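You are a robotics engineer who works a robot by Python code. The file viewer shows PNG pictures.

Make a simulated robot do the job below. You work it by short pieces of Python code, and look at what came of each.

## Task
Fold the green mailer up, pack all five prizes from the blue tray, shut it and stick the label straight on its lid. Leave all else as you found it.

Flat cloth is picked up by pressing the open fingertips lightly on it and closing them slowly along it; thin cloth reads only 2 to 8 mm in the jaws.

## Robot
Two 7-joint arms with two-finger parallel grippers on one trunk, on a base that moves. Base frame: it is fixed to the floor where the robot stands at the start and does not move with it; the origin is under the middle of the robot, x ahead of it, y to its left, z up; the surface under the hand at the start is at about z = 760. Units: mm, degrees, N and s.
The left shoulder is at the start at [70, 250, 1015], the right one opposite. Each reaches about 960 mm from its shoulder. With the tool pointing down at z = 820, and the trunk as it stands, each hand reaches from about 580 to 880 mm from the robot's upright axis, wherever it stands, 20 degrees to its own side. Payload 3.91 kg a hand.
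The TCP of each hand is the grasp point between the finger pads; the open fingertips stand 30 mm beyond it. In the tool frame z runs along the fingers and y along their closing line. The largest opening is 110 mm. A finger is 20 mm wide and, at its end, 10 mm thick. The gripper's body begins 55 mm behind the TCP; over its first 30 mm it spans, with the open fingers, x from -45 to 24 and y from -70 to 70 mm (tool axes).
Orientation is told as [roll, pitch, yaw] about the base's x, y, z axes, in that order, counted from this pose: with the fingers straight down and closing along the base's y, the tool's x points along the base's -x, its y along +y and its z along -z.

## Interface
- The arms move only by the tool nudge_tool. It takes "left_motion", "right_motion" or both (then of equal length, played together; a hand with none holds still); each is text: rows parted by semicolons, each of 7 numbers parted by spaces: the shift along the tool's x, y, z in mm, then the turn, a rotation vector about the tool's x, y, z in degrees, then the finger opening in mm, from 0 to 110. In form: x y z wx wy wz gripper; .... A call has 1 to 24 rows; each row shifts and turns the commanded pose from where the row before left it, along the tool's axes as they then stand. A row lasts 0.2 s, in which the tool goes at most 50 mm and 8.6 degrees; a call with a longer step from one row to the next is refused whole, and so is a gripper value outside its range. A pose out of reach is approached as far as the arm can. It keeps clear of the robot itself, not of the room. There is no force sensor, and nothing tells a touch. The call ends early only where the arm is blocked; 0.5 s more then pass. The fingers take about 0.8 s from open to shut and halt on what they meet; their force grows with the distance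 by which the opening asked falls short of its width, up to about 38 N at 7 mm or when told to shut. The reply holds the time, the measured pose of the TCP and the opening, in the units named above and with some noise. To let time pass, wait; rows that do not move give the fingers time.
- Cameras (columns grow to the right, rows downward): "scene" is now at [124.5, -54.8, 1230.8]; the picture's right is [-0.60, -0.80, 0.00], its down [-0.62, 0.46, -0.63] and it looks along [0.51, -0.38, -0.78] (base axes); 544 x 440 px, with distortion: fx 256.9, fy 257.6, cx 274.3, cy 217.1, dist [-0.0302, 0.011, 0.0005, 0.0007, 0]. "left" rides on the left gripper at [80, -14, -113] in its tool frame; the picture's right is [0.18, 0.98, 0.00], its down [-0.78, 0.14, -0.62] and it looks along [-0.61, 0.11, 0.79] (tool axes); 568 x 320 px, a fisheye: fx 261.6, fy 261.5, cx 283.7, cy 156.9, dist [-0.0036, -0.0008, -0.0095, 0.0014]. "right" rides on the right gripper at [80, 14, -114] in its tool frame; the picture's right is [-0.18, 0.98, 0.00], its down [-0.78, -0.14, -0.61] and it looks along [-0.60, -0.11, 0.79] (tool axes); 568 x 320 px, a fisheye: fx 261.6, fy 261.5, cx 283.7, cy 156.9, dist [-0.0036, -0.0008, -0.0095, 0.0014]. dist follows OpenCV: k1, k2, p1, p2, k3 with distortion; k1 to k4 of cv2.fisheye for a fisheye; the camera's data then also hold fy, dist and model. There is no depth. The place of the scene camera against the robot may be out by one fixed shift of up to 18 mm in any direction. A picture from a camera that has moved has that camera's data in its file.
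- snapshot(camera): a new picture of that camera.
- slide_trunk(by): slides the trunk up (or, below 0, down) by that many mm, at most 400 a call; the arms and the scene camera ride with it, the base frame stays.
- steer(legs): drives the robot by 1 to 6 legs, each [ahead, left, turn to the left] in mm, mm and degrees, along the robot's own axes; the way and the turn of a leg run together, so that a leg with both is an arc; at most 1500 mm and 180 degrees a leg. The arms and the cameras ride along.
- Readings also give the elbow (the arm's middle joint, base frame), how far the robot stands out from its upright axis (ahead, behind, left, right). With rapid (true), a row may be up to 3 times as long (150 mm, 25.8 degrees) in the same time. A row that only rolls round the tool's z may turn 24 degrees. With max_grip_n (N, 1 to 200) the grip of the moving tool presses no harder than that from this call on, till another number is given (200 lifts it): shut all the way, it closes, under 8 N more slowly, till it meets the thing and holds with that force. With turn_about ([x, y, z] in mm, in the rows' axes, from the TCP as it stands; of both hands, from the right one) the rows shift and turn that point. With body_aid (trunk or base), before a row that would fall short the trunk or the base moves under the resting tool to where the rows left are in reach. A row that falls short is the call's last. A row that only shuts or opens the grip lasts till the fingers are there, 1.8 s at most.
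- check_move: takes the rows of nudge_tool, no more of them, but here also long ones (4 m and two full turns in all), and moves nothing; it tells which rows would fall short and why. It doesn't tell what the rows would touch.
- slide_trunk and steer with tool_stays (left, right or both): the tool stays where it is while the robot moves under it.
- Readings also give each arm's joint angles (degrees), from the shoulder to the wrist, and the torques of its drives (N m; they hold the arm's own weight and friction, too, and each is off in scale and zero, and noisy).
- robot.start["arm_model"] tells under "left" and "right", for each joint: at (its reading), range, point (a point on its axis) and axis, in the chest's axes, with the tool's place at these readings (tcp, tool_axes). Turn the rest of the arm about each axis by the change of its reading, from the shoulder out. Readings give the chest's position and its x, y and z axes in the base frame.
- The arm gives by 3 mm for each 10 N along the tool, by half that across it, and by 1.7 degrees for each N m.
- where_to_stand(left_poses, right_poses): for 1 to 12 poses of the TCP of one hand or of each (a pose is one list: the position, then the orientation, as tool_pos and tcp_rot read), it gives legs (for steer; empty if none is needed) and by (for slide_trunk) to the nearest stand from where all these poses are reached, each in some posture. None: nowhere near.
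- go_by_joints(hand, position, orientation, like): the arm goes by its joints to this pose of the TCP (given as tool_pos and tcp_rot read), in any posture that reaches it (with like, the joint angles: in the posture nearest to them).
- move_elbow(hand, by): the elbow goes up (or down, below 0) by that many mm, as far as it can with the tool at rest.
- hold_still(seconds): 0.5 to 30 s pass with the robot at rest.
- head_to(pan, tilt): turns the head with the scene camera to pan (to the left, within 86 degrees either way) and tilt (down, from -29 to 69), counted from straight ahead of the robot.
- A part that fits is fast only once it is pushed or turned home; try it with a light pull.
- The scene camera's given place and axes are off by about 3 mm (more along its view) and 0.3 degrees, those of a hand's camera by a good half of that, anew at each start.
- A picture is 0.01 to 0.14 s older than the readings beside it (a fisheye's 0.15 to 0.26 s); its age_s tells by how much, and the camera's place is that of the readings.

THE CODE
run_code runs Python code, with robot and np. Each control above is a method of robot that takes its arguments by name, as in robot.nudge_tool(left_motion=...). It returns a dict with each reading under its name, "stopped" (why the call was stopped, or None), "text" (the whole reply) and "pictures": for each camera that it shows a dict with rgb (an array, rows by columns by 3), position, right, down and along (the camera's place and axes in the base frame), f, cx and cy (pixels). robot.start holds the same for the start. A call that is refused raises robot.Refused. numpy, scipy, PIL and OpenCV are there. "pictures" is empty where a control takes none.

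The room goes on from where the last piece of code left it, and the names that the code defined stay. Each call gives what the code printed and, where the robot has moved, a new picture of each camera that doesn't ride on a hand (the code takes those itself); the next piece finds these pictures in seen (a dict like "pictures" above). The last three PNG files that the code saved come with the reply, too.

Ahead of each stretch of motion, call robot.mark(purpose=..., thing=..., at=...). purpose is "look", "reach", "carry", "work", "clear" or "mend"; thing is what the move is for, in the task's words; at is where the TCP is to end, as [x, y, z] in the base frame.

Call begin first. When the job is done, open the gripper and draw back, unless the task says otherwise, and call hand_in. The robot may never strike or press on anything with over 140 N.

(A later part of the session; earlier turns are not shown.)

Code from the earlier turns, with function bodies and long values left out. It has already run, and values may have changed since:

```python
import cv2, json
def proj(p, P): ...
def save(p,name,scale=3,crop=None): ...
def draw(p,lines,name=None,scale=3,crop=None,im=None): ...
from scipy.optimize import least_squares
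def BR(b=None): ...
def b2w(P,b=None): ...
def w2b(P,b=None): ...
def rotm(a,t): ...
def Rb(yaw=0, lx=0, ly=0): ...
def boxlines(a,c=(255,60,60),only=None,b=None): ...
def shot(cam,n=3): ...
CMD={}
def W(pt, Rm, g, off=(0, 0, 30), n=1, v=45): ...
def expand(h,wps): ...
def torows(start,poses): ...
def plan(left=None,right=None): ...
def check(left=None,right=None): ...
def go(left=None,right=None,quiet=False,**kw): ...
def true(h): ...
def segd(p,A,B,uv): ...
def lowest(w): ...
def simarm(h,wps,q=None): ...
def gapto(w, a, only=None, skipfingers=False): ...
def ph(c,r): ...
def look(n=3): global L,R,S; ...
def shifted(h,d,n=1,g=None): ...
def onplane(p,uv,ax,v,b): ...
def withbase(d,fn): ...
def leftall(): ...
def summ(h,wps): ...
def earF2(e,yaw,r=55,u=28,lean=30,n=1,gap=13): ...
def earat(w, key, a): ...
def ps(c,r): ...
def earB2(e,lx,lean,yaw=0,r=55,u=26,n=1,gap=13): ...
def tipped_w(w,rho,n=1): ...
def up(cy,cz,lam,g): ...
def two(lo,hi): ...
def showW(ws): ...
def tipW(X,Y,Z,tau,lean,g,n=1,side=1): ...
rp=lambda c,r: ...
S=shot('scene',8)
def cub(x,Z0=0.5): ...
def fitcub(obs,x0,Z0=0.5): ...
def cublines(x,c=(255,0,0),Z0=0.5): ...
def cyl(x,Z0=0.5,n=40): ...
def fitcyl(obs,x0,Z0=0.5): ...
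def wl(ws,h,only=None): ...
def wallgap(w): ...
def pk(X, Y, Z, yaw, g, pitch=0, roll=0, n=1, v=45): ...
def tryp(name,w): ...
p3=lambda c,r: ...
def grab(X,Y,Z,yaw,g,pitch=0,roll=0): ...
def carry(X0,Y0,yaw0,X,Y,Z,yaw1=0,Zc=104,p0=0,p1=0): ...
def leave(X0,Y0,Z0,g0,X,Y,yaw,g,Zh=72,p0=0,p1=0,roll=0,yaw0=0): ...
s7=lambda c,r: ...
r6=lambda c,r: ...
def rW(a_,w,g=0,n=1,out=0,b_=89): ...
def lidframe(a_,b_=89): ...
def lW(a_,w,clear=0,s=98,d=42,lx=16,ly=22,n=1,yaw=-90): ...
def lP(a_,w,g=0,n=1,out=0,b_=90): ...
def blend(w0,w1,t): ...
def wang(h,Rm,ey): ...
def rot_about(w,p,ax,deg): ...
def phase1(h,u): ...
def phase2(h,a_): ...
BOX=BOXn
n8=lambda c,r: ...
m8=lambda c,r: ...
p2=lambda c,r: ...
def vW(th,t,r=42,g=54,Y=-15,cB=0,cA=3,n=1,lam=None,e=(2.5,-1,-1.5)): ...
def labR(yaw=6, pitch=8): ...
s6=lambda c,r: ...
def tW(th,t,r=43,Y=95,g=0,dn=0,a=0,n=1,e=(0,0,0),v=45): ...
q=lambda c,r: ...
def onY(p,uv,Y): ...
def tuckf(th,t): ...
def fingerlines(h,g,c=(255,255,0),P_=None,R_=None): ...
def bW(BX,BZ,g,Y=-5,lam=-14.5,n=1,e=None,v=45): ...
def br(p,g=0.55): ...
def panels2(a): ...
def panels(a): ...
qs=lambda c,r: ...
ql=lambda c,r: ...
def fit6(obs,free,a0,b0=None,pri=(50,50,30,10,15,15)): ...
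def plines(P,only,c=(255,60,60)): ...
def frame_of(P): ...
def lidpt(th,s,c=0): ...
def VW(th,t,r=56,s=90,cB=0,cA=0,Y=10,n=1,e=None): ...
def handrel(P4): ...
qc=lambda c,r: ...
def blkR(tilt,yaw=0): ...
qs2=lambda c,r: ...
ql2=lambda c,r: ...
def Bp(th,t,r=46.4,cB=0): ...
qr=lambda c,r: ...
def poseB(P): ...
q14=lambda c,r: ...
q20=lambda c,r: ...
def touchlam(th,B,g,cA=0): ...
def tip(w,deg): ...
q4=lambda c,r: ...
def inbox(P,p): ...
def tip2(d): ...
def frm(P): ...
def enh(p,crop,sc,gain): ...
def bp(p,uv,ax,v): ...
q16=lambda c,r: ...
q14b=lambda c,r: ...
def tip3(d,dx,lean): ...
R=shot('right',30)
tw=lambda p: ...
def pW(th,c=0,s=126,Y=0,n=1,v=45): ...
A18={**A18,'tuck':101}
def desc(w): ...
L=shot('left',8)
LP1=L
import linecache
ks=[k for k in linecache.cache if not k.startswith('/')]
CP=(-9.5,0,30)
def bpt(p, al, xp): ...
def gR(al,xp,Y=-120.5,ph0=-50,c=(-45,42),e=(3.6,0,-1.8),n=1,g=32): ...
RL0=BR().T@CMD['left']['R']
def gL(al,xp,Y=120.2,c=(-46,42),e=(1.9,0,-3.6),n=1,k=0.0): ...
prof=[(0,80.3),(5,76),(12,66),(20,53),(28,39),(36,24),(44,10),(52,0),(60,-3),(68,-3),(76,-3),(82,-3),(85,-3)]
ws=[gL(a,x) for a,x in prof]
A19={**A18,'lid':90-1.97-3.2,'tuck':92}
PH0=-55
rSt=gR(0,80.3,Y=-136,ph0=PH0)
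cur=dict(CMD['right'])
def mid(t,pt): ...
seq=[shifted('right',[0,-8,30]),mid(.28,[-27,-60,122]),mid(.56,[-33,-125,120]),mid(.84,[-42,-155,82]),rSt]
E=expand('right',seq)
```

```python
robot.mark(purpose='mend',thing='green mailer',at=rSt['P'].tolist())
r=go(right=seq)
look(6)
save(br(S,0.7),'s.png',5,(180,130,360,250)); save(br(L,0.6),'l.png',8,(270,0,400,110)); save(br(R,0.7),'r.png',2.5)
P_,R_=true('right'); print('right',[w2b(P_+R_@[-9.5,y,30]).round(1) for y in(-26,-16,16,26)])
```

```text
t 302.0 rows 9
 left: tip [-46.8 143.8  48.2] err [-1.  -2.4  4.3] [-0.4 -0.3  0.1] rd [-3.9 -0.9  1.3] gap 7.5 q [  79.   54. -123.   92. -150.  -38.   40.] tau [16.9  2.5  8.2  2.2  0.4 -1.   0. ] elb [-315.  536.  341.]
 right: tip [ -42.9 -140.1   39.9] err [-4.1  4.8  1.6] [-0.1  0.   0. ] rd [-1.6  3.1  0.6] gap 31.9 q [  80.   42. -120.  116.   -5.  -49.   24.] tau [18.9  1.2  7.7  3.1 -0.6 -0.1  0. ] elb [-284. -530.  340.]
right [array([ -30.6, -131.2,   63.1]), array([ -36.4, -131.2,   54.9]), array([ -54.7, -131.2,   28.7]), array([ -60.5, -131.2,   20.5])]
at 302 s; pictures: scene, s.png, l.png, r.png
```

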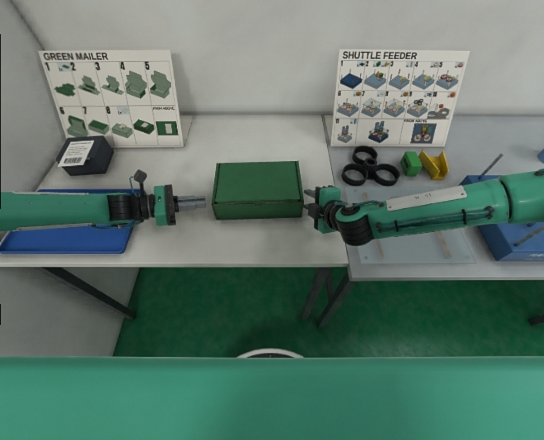

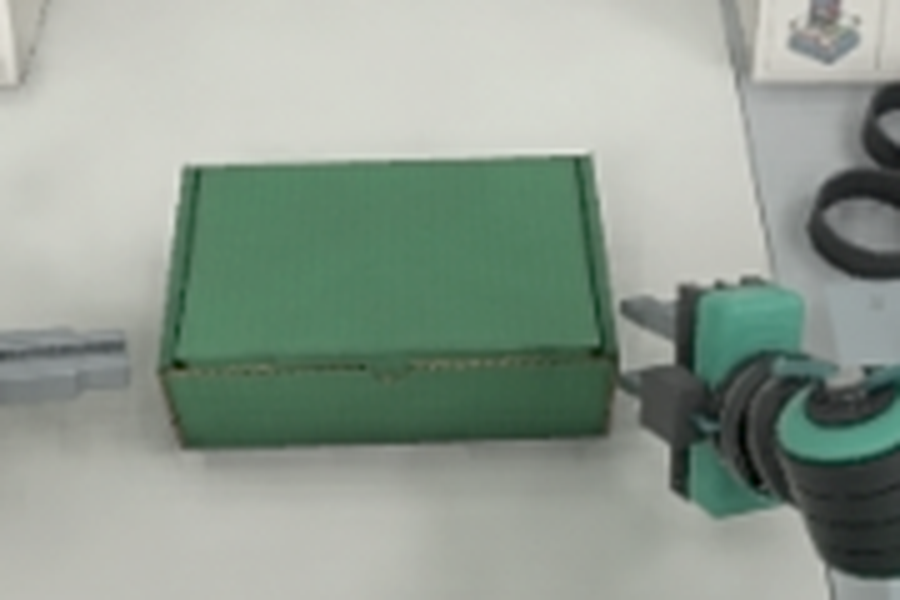

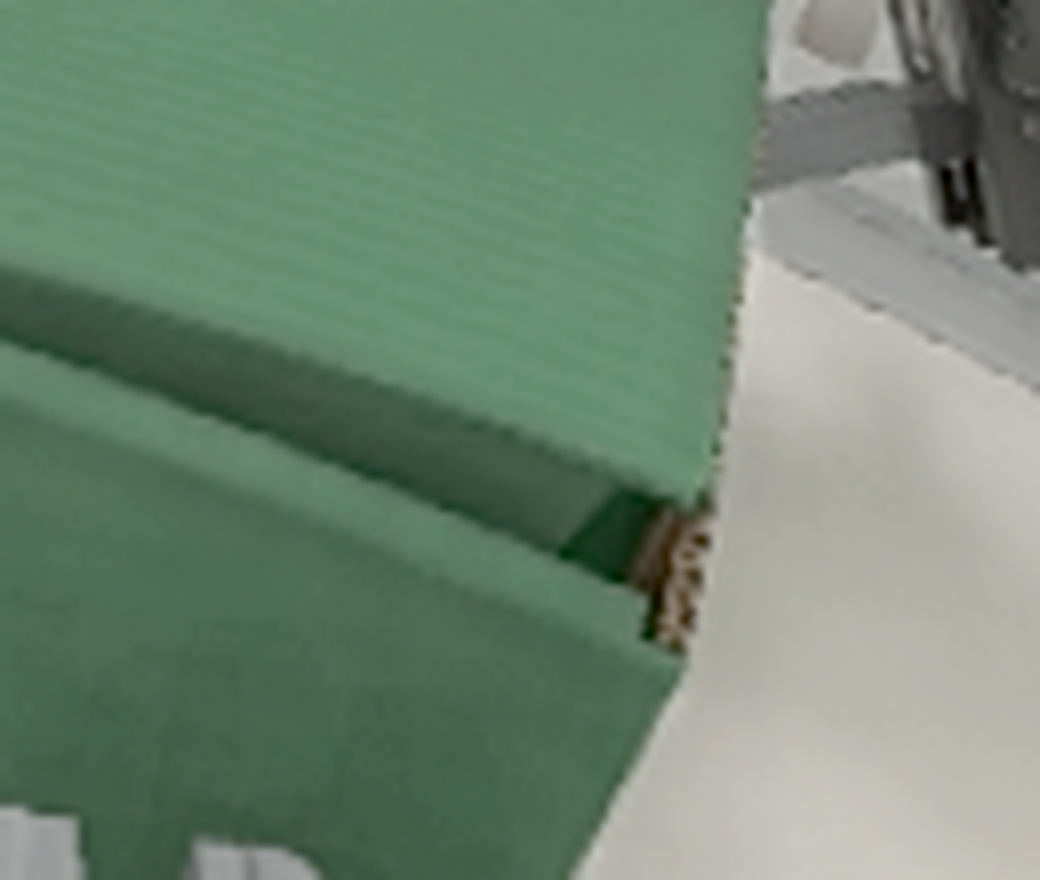

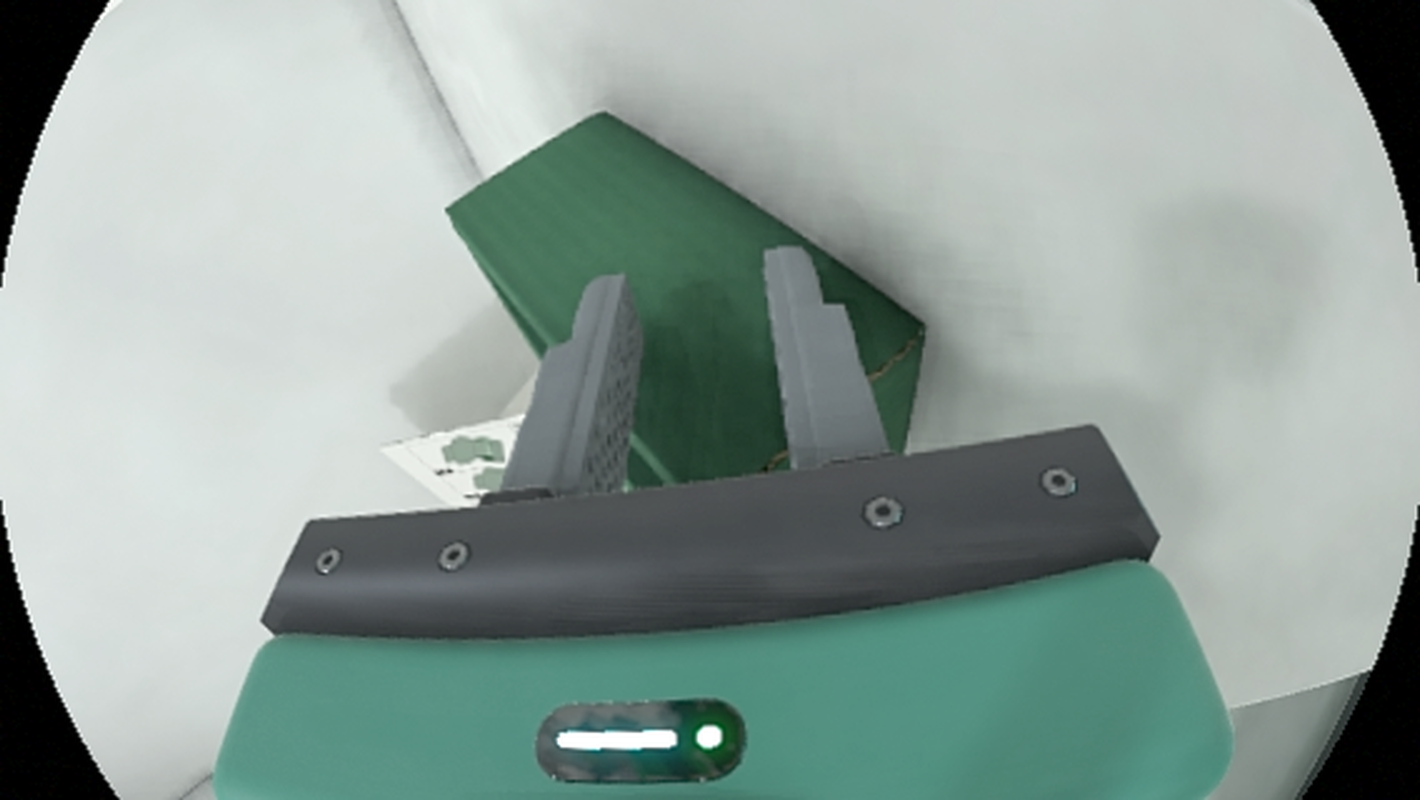

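```python
L=shot('left',20); LP2=L; RP2=R; SP2=S
def band(p):
    a=np.asarray(p['rgb']).astype(float)[...,1]; out=[]
    for c in range(285,335,5):
        r0=int(37+ (c-270)*0.37)
        col=a[r0-12:r0+22,c-1:c+2].mean(1); i=col[:24].argmin(); lo=col[i]
        top=col[max(i-9,0):i-6].mean(); bot=col[i:i+9].max()
        j=i
        while col[j]<(lo+top)/2: j-=1
        t=j+(col[j]-(lo+top)/2)/(col[j]-col[j+1])
        j=i
        while col[j]<(lo+bot)/2: j+=1
        b=j-(col[j]-(lo+bot)/2)/(col[j]-col[j-1])
        out.append(b-t)
    return np.round(out,2),np.mean(out)
print(band(LP1)); print(band(LP2))
ln=boxlines(A19,only=['lid','front','oR'])
draw(br(R,0.7),ln+fingerlines('right',32,P_=P_,R_=R_),'r.png',2)
obs=[(R,'oR',1,ph(604,111)),(R,'oR',0,ph(924,327)),(R,'oR',2,ph(446,210)),(R,'oR',(0,3),ph(790,452)),(R,'oR',(0,1),ph(720,184))]
_,PRr=fit6(obs,[],A19,pri=(20,20,20,2,0.3,0.3)); print(w2b(PRr['oR']).round(1))
```

```text
(array([7.66, 5.11, 5.83, 5.78, 5.05, 6.15, 5.79, 6.1 , 4.19, 5.35]), np.float64(5.70061686305108))
(array([9.11, 6.39, 5.34, 5.15, 6.36, 5.74, 4.26, 5.42, 5.52, 5.39]), np.float64(5.869111285190412))
{'dx': -5.9, 'dy': -2.2, 'dz': 1.3, 'yaw': 0.9, 'pitch': -0.2, 'roll': -0.1} res [-0.2  0.1  1.3  1.4  0.2 -0.4 -1.6  0.1]
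[[ -84.  -126.4    1.2]
 [  76.  -123.9    1.8]
 [  75.7 -124.7   74.8]
 [ -84.2 -127.2   74.2]]
at 302 s; pictures: r.png
```

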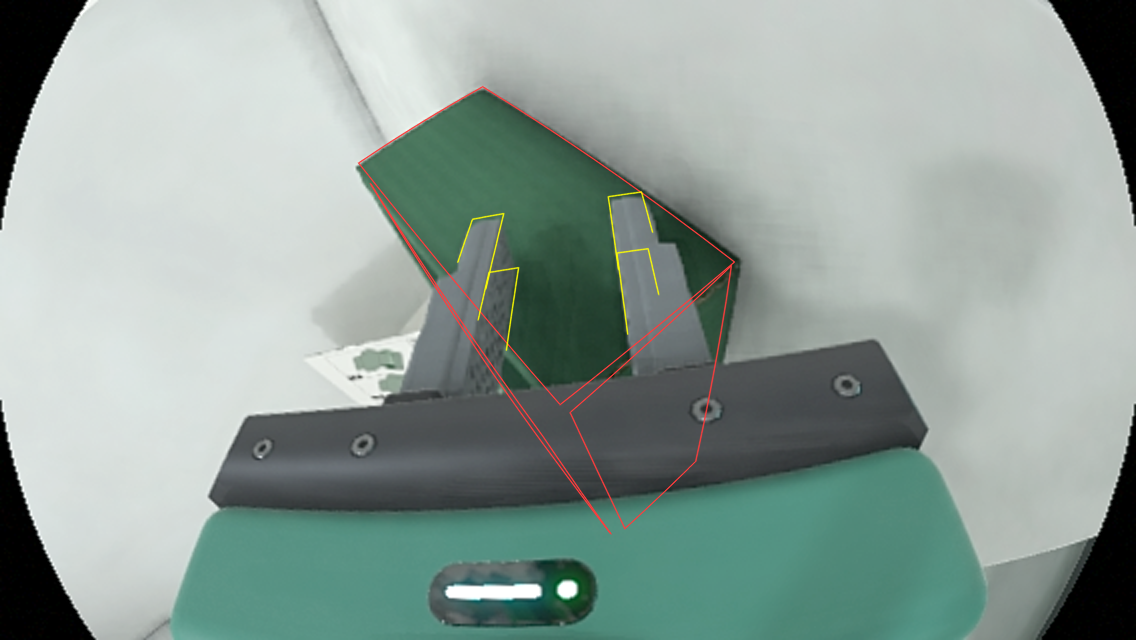

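```python
def edges(p):
    a=cv2.GaussianBlur(np.asarray(p['rgb']).astype(np.float32)[...,1],(0,0),0.7); g=np.gradient(a,axis=0)
    T=[];B=[]
    for c in range(262,334):
        r0=int(35+(c-270)*0.37); seg=g[r0-10:r0+24,c]
        i=seg[:18].argmin(); j=i+3+seg[i+3:i+16].argmax()
        f=lambda k: k+0.5*(seg[k-1]-seg[k+1])/(seg[k-1]-2*seg[k]+seg[k+1])
        T.append(r0-10+f(i)); B.append(r0-10+f(j))
    T=np.array(T);B=np.array(B); cs=np.arange(262,334)
    return np.polyfit(cs-300,T,2),np.polyfit(cs-300,B,2),np.std(B-np.polyval(np.polyfit(cs-300,B,2),cs-300)),np.std(T-np.polyval(np.polyfit(cs-300,T,2),cs-300))
for p in (LP1,LP2):
    t,b,s1,s2=edges(p); print(t.round(3),b.round(3),round(s1,2),round(s2,2),'gap',(b[2]-t[2]).round(2))
```

```text
[ 0.    0.32 45.93] [ 0.    0.39 57.88] 0.12 0.13 gap 11.96
[ 0.    0.32 41.53] [ 0.    0.39 53.45] 0.11 0.11 gap 11.91
at 302 s; pictures: none, as the robot has not moved
```

```python
LC=(9,12,30)
c_=w2b(CMD['left']['P']+CMD['left']['R']@LC)-w2b(CMD['left']['P']+CMD['left']['R']@[0,0,30]); print(c_)
YL=119.7+c_[1]; YR=-121.5
def gL(al,xp,Y=None,c=(-45.5,45),e=(1.6,0,-3.8),n=1,k=1.0):
    return W(bpt([c[0],YL if Y is None else Y,c[1]],al,xp)+e,rotm([0,1,0],np.radians(al*k))@RL0,7,off=LC,n=n)
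def gR2(al,xp,Y=None,n=1): return gR(al,xp,Y=YR if Y is None else Y,ph0=PH0,c=(-45,47),e=(4.0,0,-1.6),n=n)
prof=[(3,79),(7,75),(12,67),(18,57),(25,45),(32,31),(39,18),(46,6),(53,-2),(60,-6),(67,-7),(73,-7),(78,-7),(82,-7),(84,-7)]
for k in(1.0,):
    ws=[gL(0,80.3,k=k)]+[gL(a,x,k=k) for a,x in prof]
    for o in simarm('left',ws)[::2]: print('  L',o)
    check(left=ws)
ws=[gR2(0,80.3)]+[gR2(a,x) for a,x in prof]
for o in simarm('right',ws)[::2]: print('  R',o)
check(right=ws)
print([j for j in robot.start['arm_model']['left']['range']])
```

```text
[-10.23  -5.14   9.69]
  L (0, array([  80.,   48., -126.,   89., -144.,  -38.,   37.]), np.float64(0.0), array([-283.,  511.,  338.]), 10)
  L (2, array([  84.,   48., -129.,   90., -145.,  -38.,   47.]), np.float64(0.0), array([-278.,  510.,  358.]), 26)
  L (4, array([  90.,   47., -133.,   92., -149.,  -38.,   63.]), np.float64(0.0), array([-275.,  510.,  385.]), 47)
  L (6, array([  96.,   46., -137.,   93., -153.,  -41.,   82.]), np.float64(0.1), array([-270.,  504.,  412.]), 62)
  L (8, array([  99.,   44., -140.,   91., -156.,  -46.,  101.]), np.float64(0.1), array([-262.,  494.,  431.]), 73)
  L (10, array([ 100.,   40., -141.,   84., -158.,  -54.,  118.]), np.float64(0.1), array([-246.,  473.,  435.]), 79)
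  L (12, array([  97.,   35., -141.,   74., -158.,  -63.,  132.]), np.float64(0.1), array([-227.,  446.,  425.]), 80)
  L (14, array([  94.,   32., -140.,   66., -157.,  -71.,  142.]), np.float64(0.1), array([-213.,  425.,  409.]), 79)
16 rows: every row is in reach
  R (0, array([  80.,   41., -118.,  115.,   -3.,  -49.,   23.]), np.float64(0.0), array([-279., -523.,  339.]), 20)
  R (2, array([  85.,   41., -118.,  116.,   12.,  -45.,   17.]), np.float64(0.0), array([-276., -524.,  366.]), 37)
  R (4, array([  93.,   40., -119.,  115.,   36.,  -41.,    7.]), np.float64(0.0), array([-271., -521.,  408.]), 61)
  R (6, array([ 100.,   39., -120.,  111.,   69.,  -39.,  -13.]), np.float64(0.0), array([-267., -511.,  447.]), 88)
  R (8, array([ 101.,   36., -117.,  102.,   98.,  -47.,  -32.]), np.float64(0.0), array([-258., -498.,  456.]), 110)
  R (10, array([  98.,   32., -112.,   88.,  117.,  -60.,  -45.]), np.float64(0.0), array([-239., -471.,  443.]), 121)
  R (12, array([  94.,   24., -110.,   69.,  128.,  -76.,  -53.]), np.float64(0.0), array([-213., -425.,  420.]), 116)
  R (14, array([  91.,   17., -110.,   52.,  134.,  -88.,  -58.]), np.float64(0.0), array([-195., -377.,  400.]), 110)
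16 rows: every row is in reach
[[-66.0, 170.0], [-23.0, 147.0], [-147.0, 147.0], [2.0, 144.0], [-164.0, 164.0], [-115.0, 115.0], [-172.0, 172.0]]
at 302 s; pictures: scene
```

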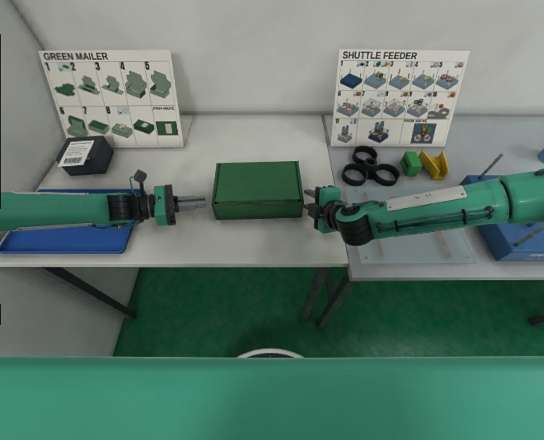

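```python
prof=[(3,79),(7,74),(12,65),(18,53),(25,39),(32,23),(39,8),(46,-5),(53,-14),(60,-19),(67,-20),(73,-20),(78,-20),(82,-20),(84,-20)]
lw=[gL(0,80.3,Y=YL+10),gL(0,80.3,n=2),gL(0,80.3)]+[gL(a,x) for a,x in prof[:5]]
rw=[gR2(0,80.3,Y=YR-8),gR2(0,80.3,n=2),gR2(0,80.3)]+[gR2(a,x) for a,x in prof[:5]]
print(len(expand('left',lw)),len(expand('right',rw)))
robot.mark(purpose='mend',thing='prizes in the green mailer',at=rw[-1]['P'].tolist())
r=go(left=lw,right=rw)
look(4); save(br(S),'s.png',4,(110,90,400,290)); save(br(R,0.7),'r.png',2.5); save(br(L,0.7),'l.png',2.5)
```

```text
9 9
t 304.2 rows 9
 left: tip [-49.4 125.4  77.7] err [-1.3  5.6  0.9] [ 0.1 -0.7  0.5] rd [-2.2  8.9 -1.4] gap 6.8 q [  93.   49. -136.   94. -151.  -39.   70.] tau [20.9 -9.6 13.5  6.6  0.6 -2.3  0.1] elb [-285.  516.  402.]
 right: tip [ -52.2 -132.    92.6] err [-4.  -0.9  1.8] [-1.   0.1 -0.8] rd [-1.2 -1.5 -0.3] gap 31.9 q [ 103.   36. -128.  115.   48.  -37.    7.] tau [20.2 -8.8 13.4  4.  -0.4  3.5  0. ] elb [-262. -503.  463.]
at 304 s; pictures: scene, s.png, r.png, l.png
```

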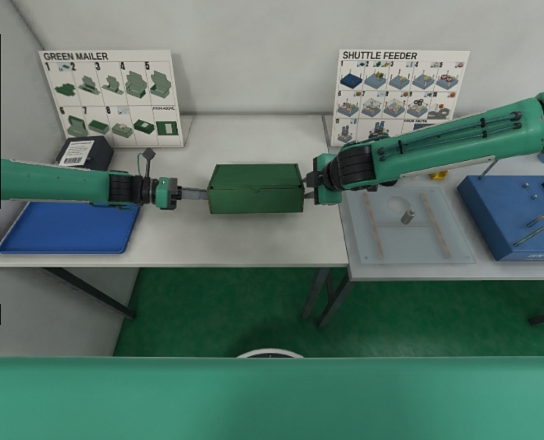

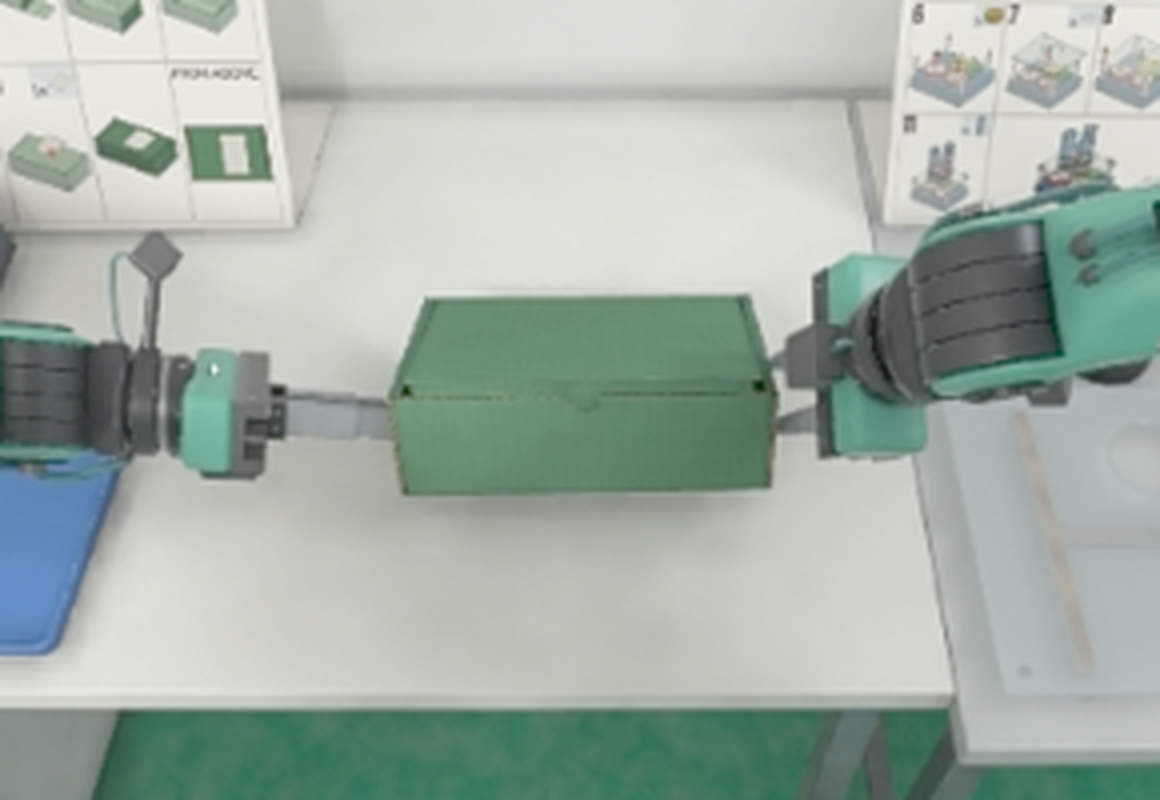

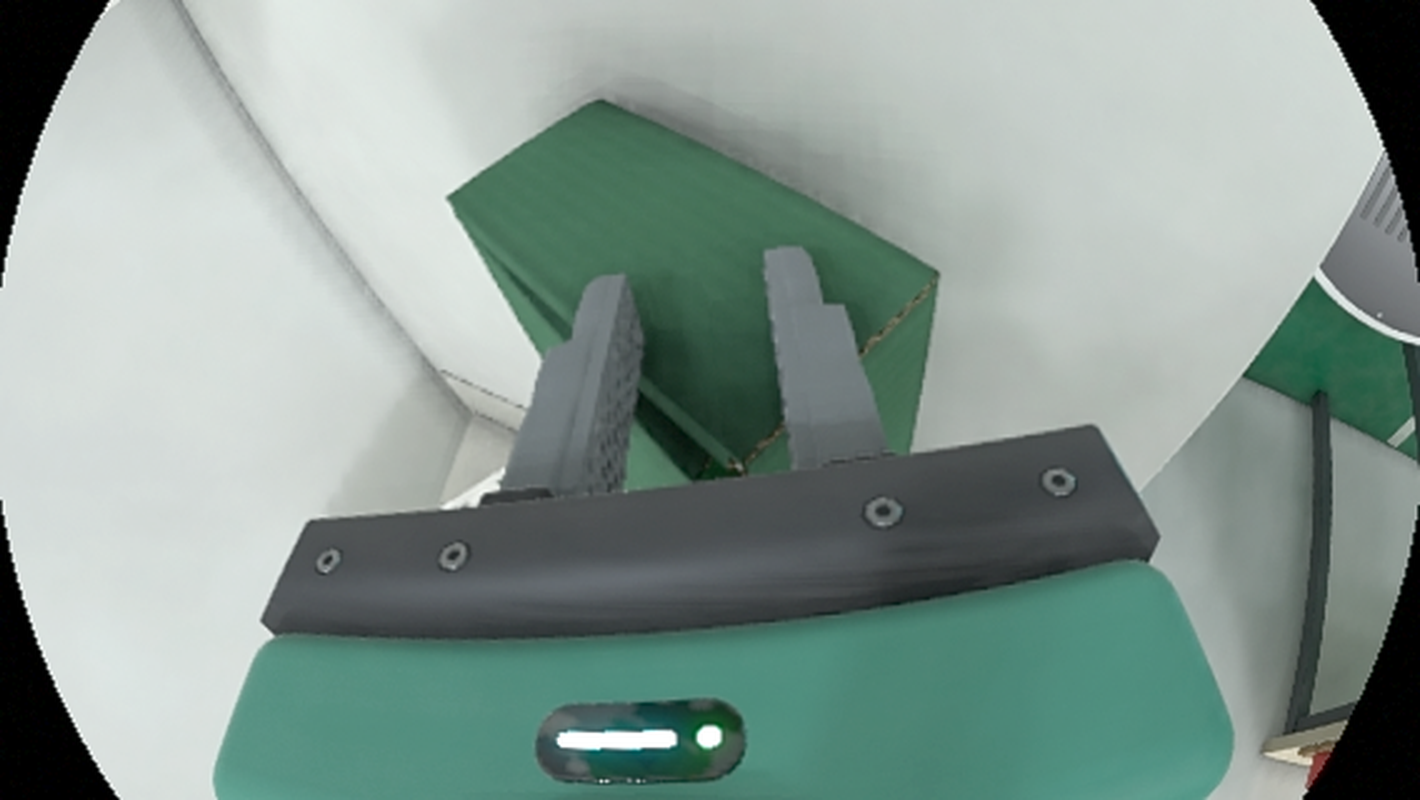

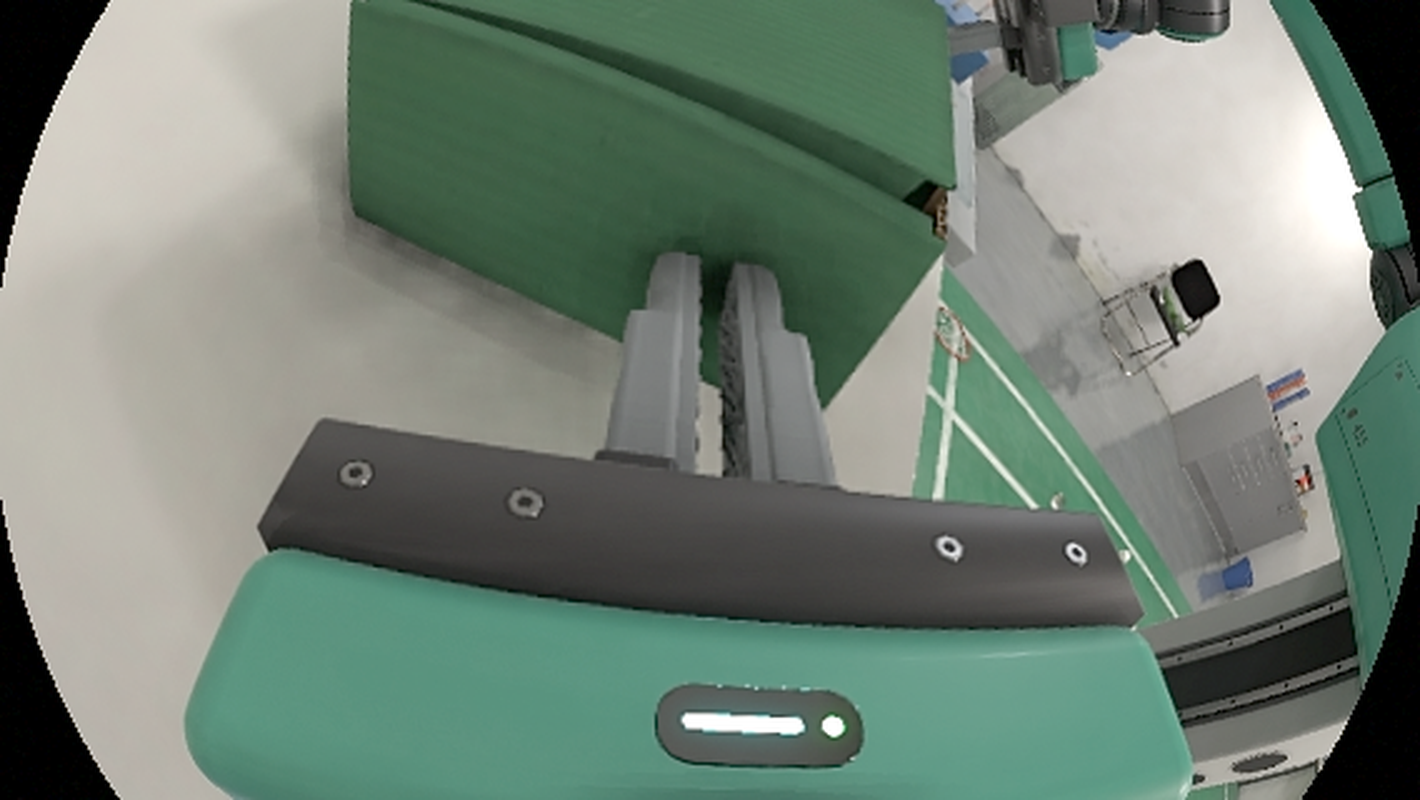

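```python
LP3=L; RP3=R; SP3=S
def fitT(obs,al,xp):
    b0=BOX
    def mk(x):
        Rm=rotm([0,0,1],np.radians(x[3]))@rotm([0,1,0],np.radians(x[4]))@rotm([1,0,0],np.radians(x[5]))
        return {k:b2w((v-[80.3,0,-1.8])@Rm.T+x[:3]) for k,v in panels(A19).items()}
    def res(x):
        P=mk(x); o=[]
        for p,n,v,uv in obs:
            uv=np.asarray(uv,float)
            if isinstance(v,tuple): o.append(segd(p,P[n][v[0]],P[n][v[1]],uv))
            else: o+=list(proj(p,[P[n][v]])[0]-uv)
        return np.array(o)
    s=least_squares(res,[xp,0,-1.8,0,al,0]); print('pivot xyz, yaw pitch roll',s.x.round(1),'res',s.fun.round(1)); return mk(s.x)
obs=[(S,'base',3,q4(405,494)),(S,'base',0,q4(771,486)),(S,'oL',2,q4(426,298)),(S,'oR',2,q4(750,295)),(S,'oL',3,q4(391,397)),(S,'oR',3,q4(777,391)),
 (R,'oR',1,ph(601,99)),(R,'oR',0,ph(938,273)),(R,'oR',2,ph(446,198)),(R,'oR',3,ph(743,470)),
 (L,'oL',1,ph(353,212)),(L,'oL',3,ph(944,244)),(L,'oL',(0,1),ph(600,333)),(L,'oL',(0,3),ph(830,400)),(L,'oL',(1,2),ph(351,20))]
P20=fitT(obs,25,39)
def spots(P):
    P_,R_=true('right'); print('right',[inbox(P,P_+R_@[-9.5,y,30]) for y in(-26,0,26)])
    P_,R_=true('left'); print('left',inbox(P,P_+R_@LC))
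spots(P20)
```

```text
pivot xyz, yaw pitch roll [45.9 -0.   1.6 -0.7 21.1  0.5] res [-1.7 -0.9 -1.1  0.6 -0.5 -0.9  0.3 -0.3 -2.5 -1.  -0.3  0.2 -1.3 -1.5  0.6  3.2 -0.8 -2.5 -1.2 -2.5  0.7 -1.2  0.   2.7 -1.1 -0.9  0.3]
right [array([ -28.7, -123.4,   71.4]), array([ -45. , -123.7,   51.1]), array([ -61.3, -124. ,   30.9])]
left [-47.  119.4  43.7]
at 304 s; pictures: none, as the robot has not moved
```

```python
Pr=fitT([o for o in obs if o[0] is R],25,39); spots(Pr)
Pl=fitT([o for o in obs if o[0] is L],25,39); spots(Pl)
Ps=fitT([o for o in obs if o[0] is S],25,39); spots(Ps)
```

```text
pivot xyz, yaw pitch roll [41.9  0.5 -2.4  0.4 21.  -1.7] res [-1.4 -0.8  1.1  1.1  0.8  0.9 -0.6 -1.1]
right [array([ -28.3, -125.3,   71.2]), array([ -44.7, -124.4,   51. ]), array([ -61. , -123.5,   30.8])]
left [-42.4 118.8  54.5]
pivot xyz, yaw pitch roll [45.   1.3 -2.6 -0.4 21.5  2.3] res [-0.3  0.  -0.4  0.  -0.4 -0.5 -0.1]
right [array([ -30.2, -121.8,   78.7]), array([ -46.5, -122.7,   58.3]), array([ -62.7, -123.5,   38. ])]
left [-47.4 120.1  43.6]
pivot xyz, yaw pitch roll [51.2 -0.4 -6.1  0.6 21.1  0.8] res [ 0.3 -0.2 -0.3  0.1  0.1  0.2 -0.1 -0.1 -0.4  0.1  0.4  0. ]
right [array([ -38.9, -120.8,   76.3]), array([ -55.3, -120.7,   56.1]), array([ -71.6, -120.6,   35.9])]
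left [-52.2 122.4  49.3]
at 304 s; pictures: none, as the robot has not moved
```

```python
lM=dict(CMD['left']); rM=dict(CMD['right']); ax=BR()[:,1]; piv=b2w([45.0,0,-1.8])
def tp(d,dx,sq=1.5):
    l=tip(lM,d); r_=tip(rM,d); s_=BR()@[dx,0,0]
    l['P']=l['P']+s_+BR()@[0,-sq,0]; r_['P']=r_['P']+s_; return l,r_
pr2=[(4,-9),(10,-22),(16,-35),(22,-47),(28,-57),(34,-63),(41,-66),(48,-67),(54,-67),(59,-67),(62,-67),(63.5,-67)]
ws=[tp(*p) for p in pr2]
print(simarm('left',[w[0] for w in ws])[-1],simarm('right',[w[1] for w in ws])[-1])
E,n=plan([w[0] for w in ws],[w[1] for w in ws]); t_=robot.check_move(**{h+'_motion':torows(CMD[h],E[h]) for h in E})['text']; print(n,t_)
if 'every row' in t_:
    robot.mark(purpose='mend',thing='prizes in the green mailer',at=ws[5][1]['P'].tolist())
    r=go(left=[w[0] for w in ws[:6]],right=[w[1] for w in ws[:6]])
    look(4); save(br(S),'s.png',4,(110,90,400,290)); save(br(R,0.7),'r.png',2.5); save(br(L,0.7),'l.png',2.5)
```

```text
(11, array([  94.,   32., -140.,   66., -157.,  -72.,  148.]), np.float64(0.1), array([-213.,  425.,  408.]), 77) (11, array([  89.,   15., -110.,   47.,  137.,  -94.,  -59.]), np.float64(0.0), array([-191., -360.,  388.]), 106)
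12 every row is in reach
t 305.9 rows 6
 left: tip [-52.9 125.1 115.1] err [-1.6  6.9 -0.6] [-0.  -0.4  0.2] rd [-2.5  9.  -1. ] gap 6.7 q [ 103.   41. -147.   90. -153.  -52.  110.] tau [ 22.2 -10.6  12.5   5.5   1.3  -1.7  -0. ] elb [-256.  476.  458.]
 right: tip [ -45.6 -132.8  127.4] err [-2.  -1.9  0.3] [-1.1  0.2  0.2] rd [-1.6 -4.  -0.7] gap 31.9 q [ 102.   33. -117.   94.  115.  -56.  -41.] tau [22.6 -9.5 15.3  2.6  2.8  2.9  0.2] elb [-246. -478.  466.]
at 306 s; pictures: scene, s.png, r.png, l.png
```

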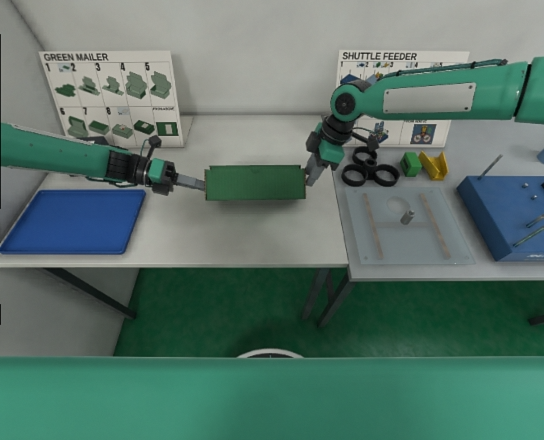

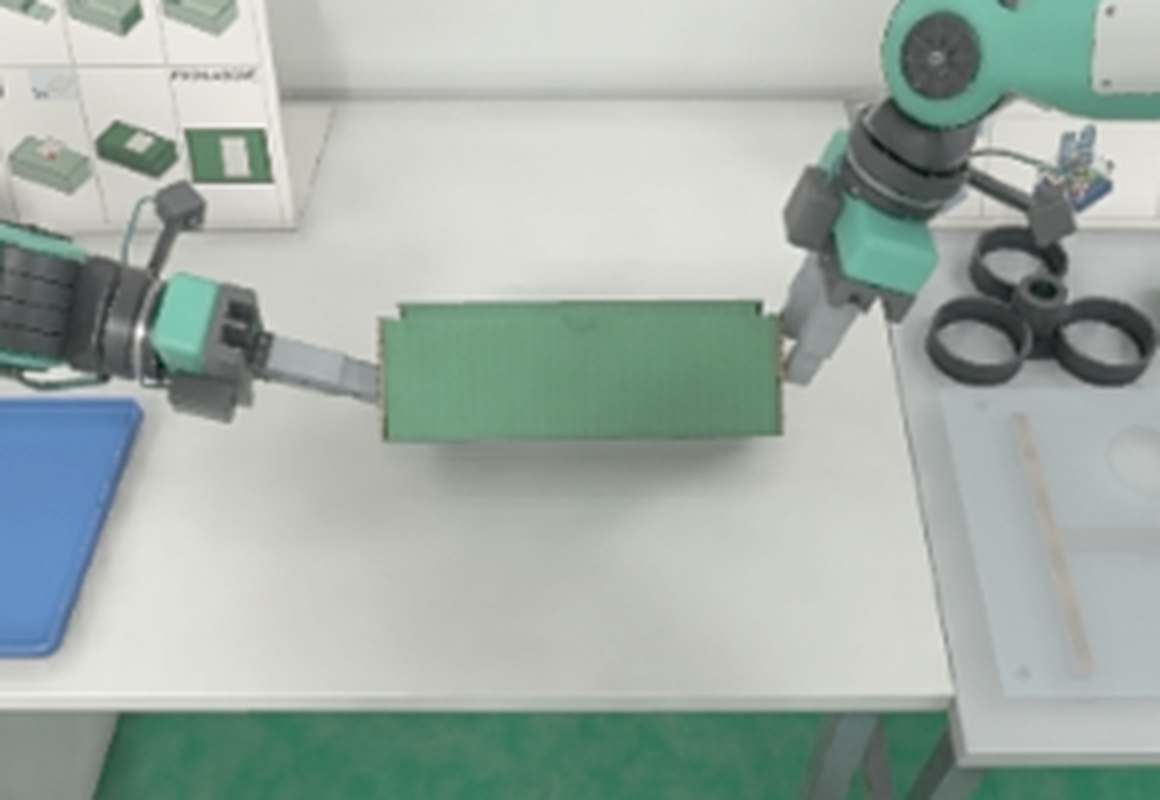

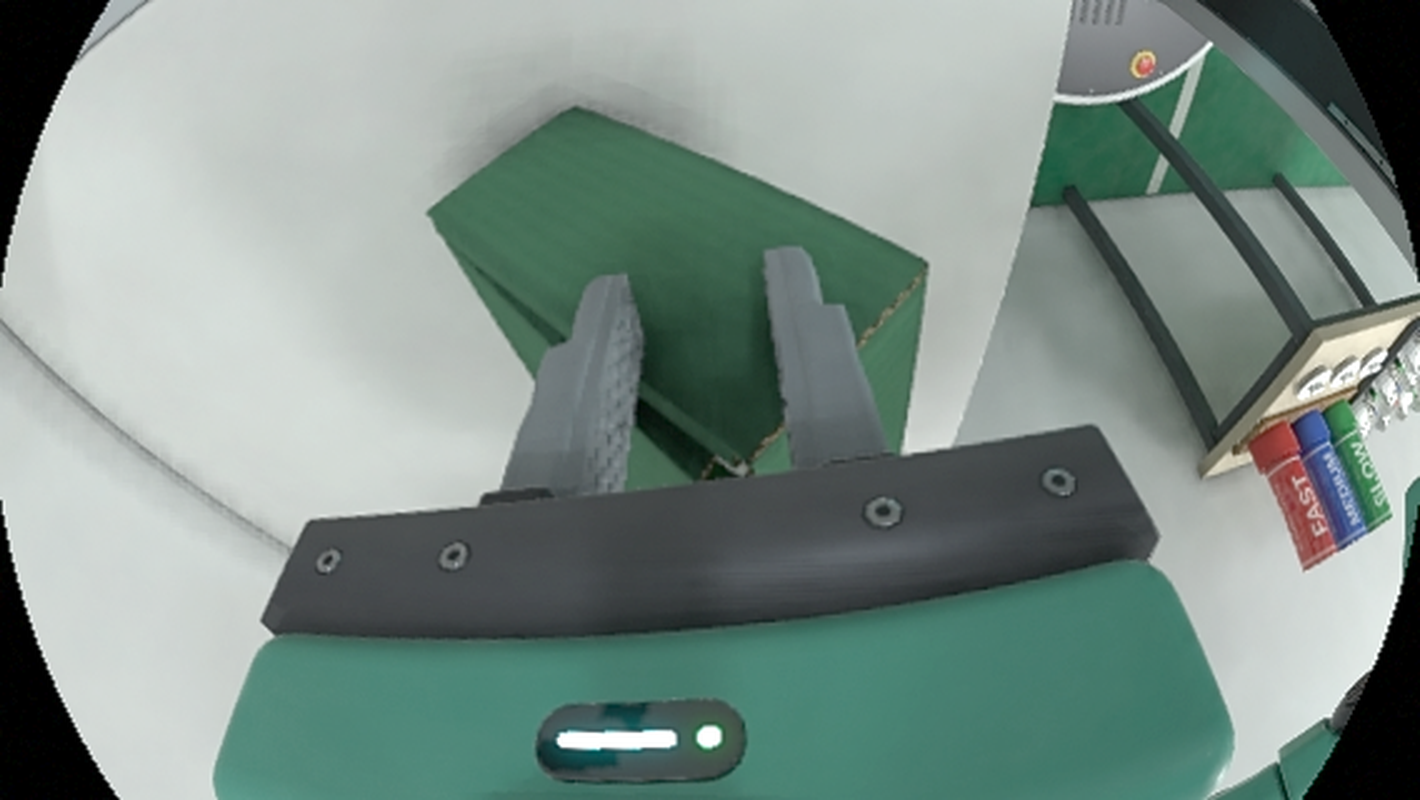

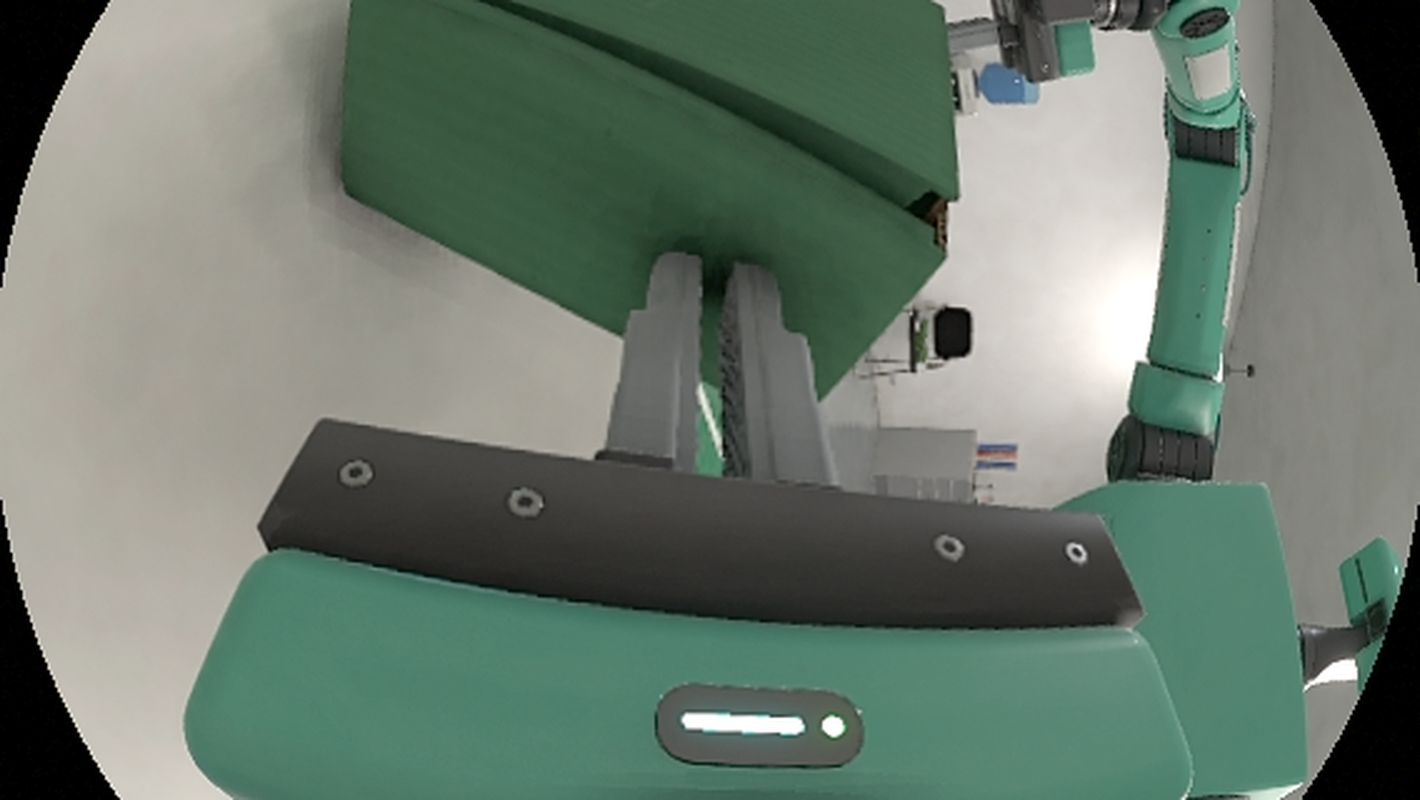

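```python
LP4=L; RP4=R; SP4=S
obs=[(S,'base',3,q4(384,440)),(S,'base',0,q4(783,434)),(S,'oL',3,q4(380,319)),(S,'oR',3,q4(782,315)),
 (R,'oR',1,ph(576,106)),(R,'oR',0,ph(927,264)),(R,'oR',2,ph(427,212)),(R,'oR',3,ph(748,472)),
 (L,'oL',1,ph(344,190)),(L,'oL',3,ph(946,256)),(L,'oL',(0,1),ph(600,326)),(L,'oL',(0,3),ph(826,392)),(L,'oL',(1,2),ph(350,20))]
P21=fitT(obs,55,-18); spots(P21)
Pr=fitT([o for o in obs if o[0] is R],55,-18); spots(Pr)
Pl=fitT([o for o in obs if o[0] is L],55,-18); spots(Pl)
```

```text
pivot xyz, yaw pitch roll [-7.2 -0.3  0.4 -0.  51.5  0.1] res [-1.  -0.9 -0.9 -1.2 -1.5 -0.7 -0.6 -1.3 -1.  -0.4  1.3  2.8 -0.8 -1.  -0.8 -3.   0.6 -0.8 -0.7  1.7 -1.  -0.7 -0. ]
right [array([ -27.6, -123.3,   68.6]), array([ -45.2, -123.4,   49.5]), array([ -62.9, -123.5,   30.4])]
left [-47.2 120.5  44.2]
pivot xyz, yaw pitch roll [-12.5  -1.3  -3.1   0.5  51.6  -2.4] res [-1.2 -1.   1.3  1.3  0.6  1.2 -0.7 -1.3]
right [array([ -27.8, -125.5,   68.5]), array([ -45.4, -124.6,   49.4]), array([ -63. , -123.6,   30.3])]
left [-46.1 119.3  56.4]
pivot xyz, yaw pitch roll [-8.9  1.  -1.8  0.5 51.6  1.8] res [-0.3  0.  -0.4 -0.  -0.5 -0.6 -0.1]
right [array([ -29.1, -122.4,   73.8]), array([ -46.7, -122.8,   54.7]), array([ -64.3, -123.2,   35.5])]
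left [-47.2 121.   44.1]
at 306 s; pictures: none, as the robot has not moved
```

```python
lN=dict(CMD['left']); rN=dict(CMD['right']); piv=b2w([-9.0,0,-1.8])
def tp(d,dx,dz=0):
    l=tip(lN,d); r_=tip(rN,d); s_=BR()@[dx,0,dz]
    l['P']=l['P']+s_; r_['P']=r_['P']+s_; return l,r_
pr3=[(4,-5,.5),(10,-11,1),(16,-15,1.3),(22,-17,1.5),(27,-17,1.5),(31,-17,1.5),(33,-17,1.5)]
ws=[tp(*p) for p in pr3]
print(simarm('left',[w[0] for w in ws])[-1],simarm('right',[w[1] for w in ws])[-1])
E,n=plan([w[0] for w in ws],[w[1] for w in ws]); t_=robot.check_move(**{h+'_motion':torows(CMD[h],E[h]) for h in E})['text']; print(n,t_)
if 'every row' in t_:
    robot.mark(purpose='mend',thing='prizes in the green mailer',at=ws[-1][1]['P'].tolist())
    r=go(left=[w[0] for w in ws],right=[w[1] for w in ws])
    look(4); save(br(S),'s.png',4,(110,90,400,290)); save(br(R,0.7),'r.png',2.5); save(br(L,0.7),'l.png',2.5)
```

```text
(6, array([  94.,   32., -140.,   67., -157.,  -73.,  151.]), np.float64(0.1), array([-213.,  425.,  411.]), 79) (6, array([  88.,   13., -111.,   44.,  139.,  -98.,  -59.]), np.float64(0.0), array([-187., -352.,  386.]), 108)
7 every row is in reach
t 308.1 rows 7
 left: tip [  0.6 124.5 120.3] err [-1.9  6.4 -0.9] [ 0.1 -0.7  0.2] rd [-2.7  8.7 -0.9] gap 6.7 q [  97.   31. -147.   68. -151.  -75.  146.] tau [ 25.4 -11.3  11.9   2.2   2.1  -1.   -0. ] elb [-212.  417.  426.]
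 right: tip [  15.8 -131.7  127.2] err [ 0.4 -0.9  0.6] [-0.6 -0.   0.3] rd [-1.4 -3.2  0.2] gap 31.9 q [  89.   14. -111.   46.  139.  -97.  -58.] tau [ 27.7 -10.2  10.8   2.    4.    1.4   0.1] elb [-191. -359.  386.]
at 308 s; pictures: scene, s.png, r.png, l.png
```

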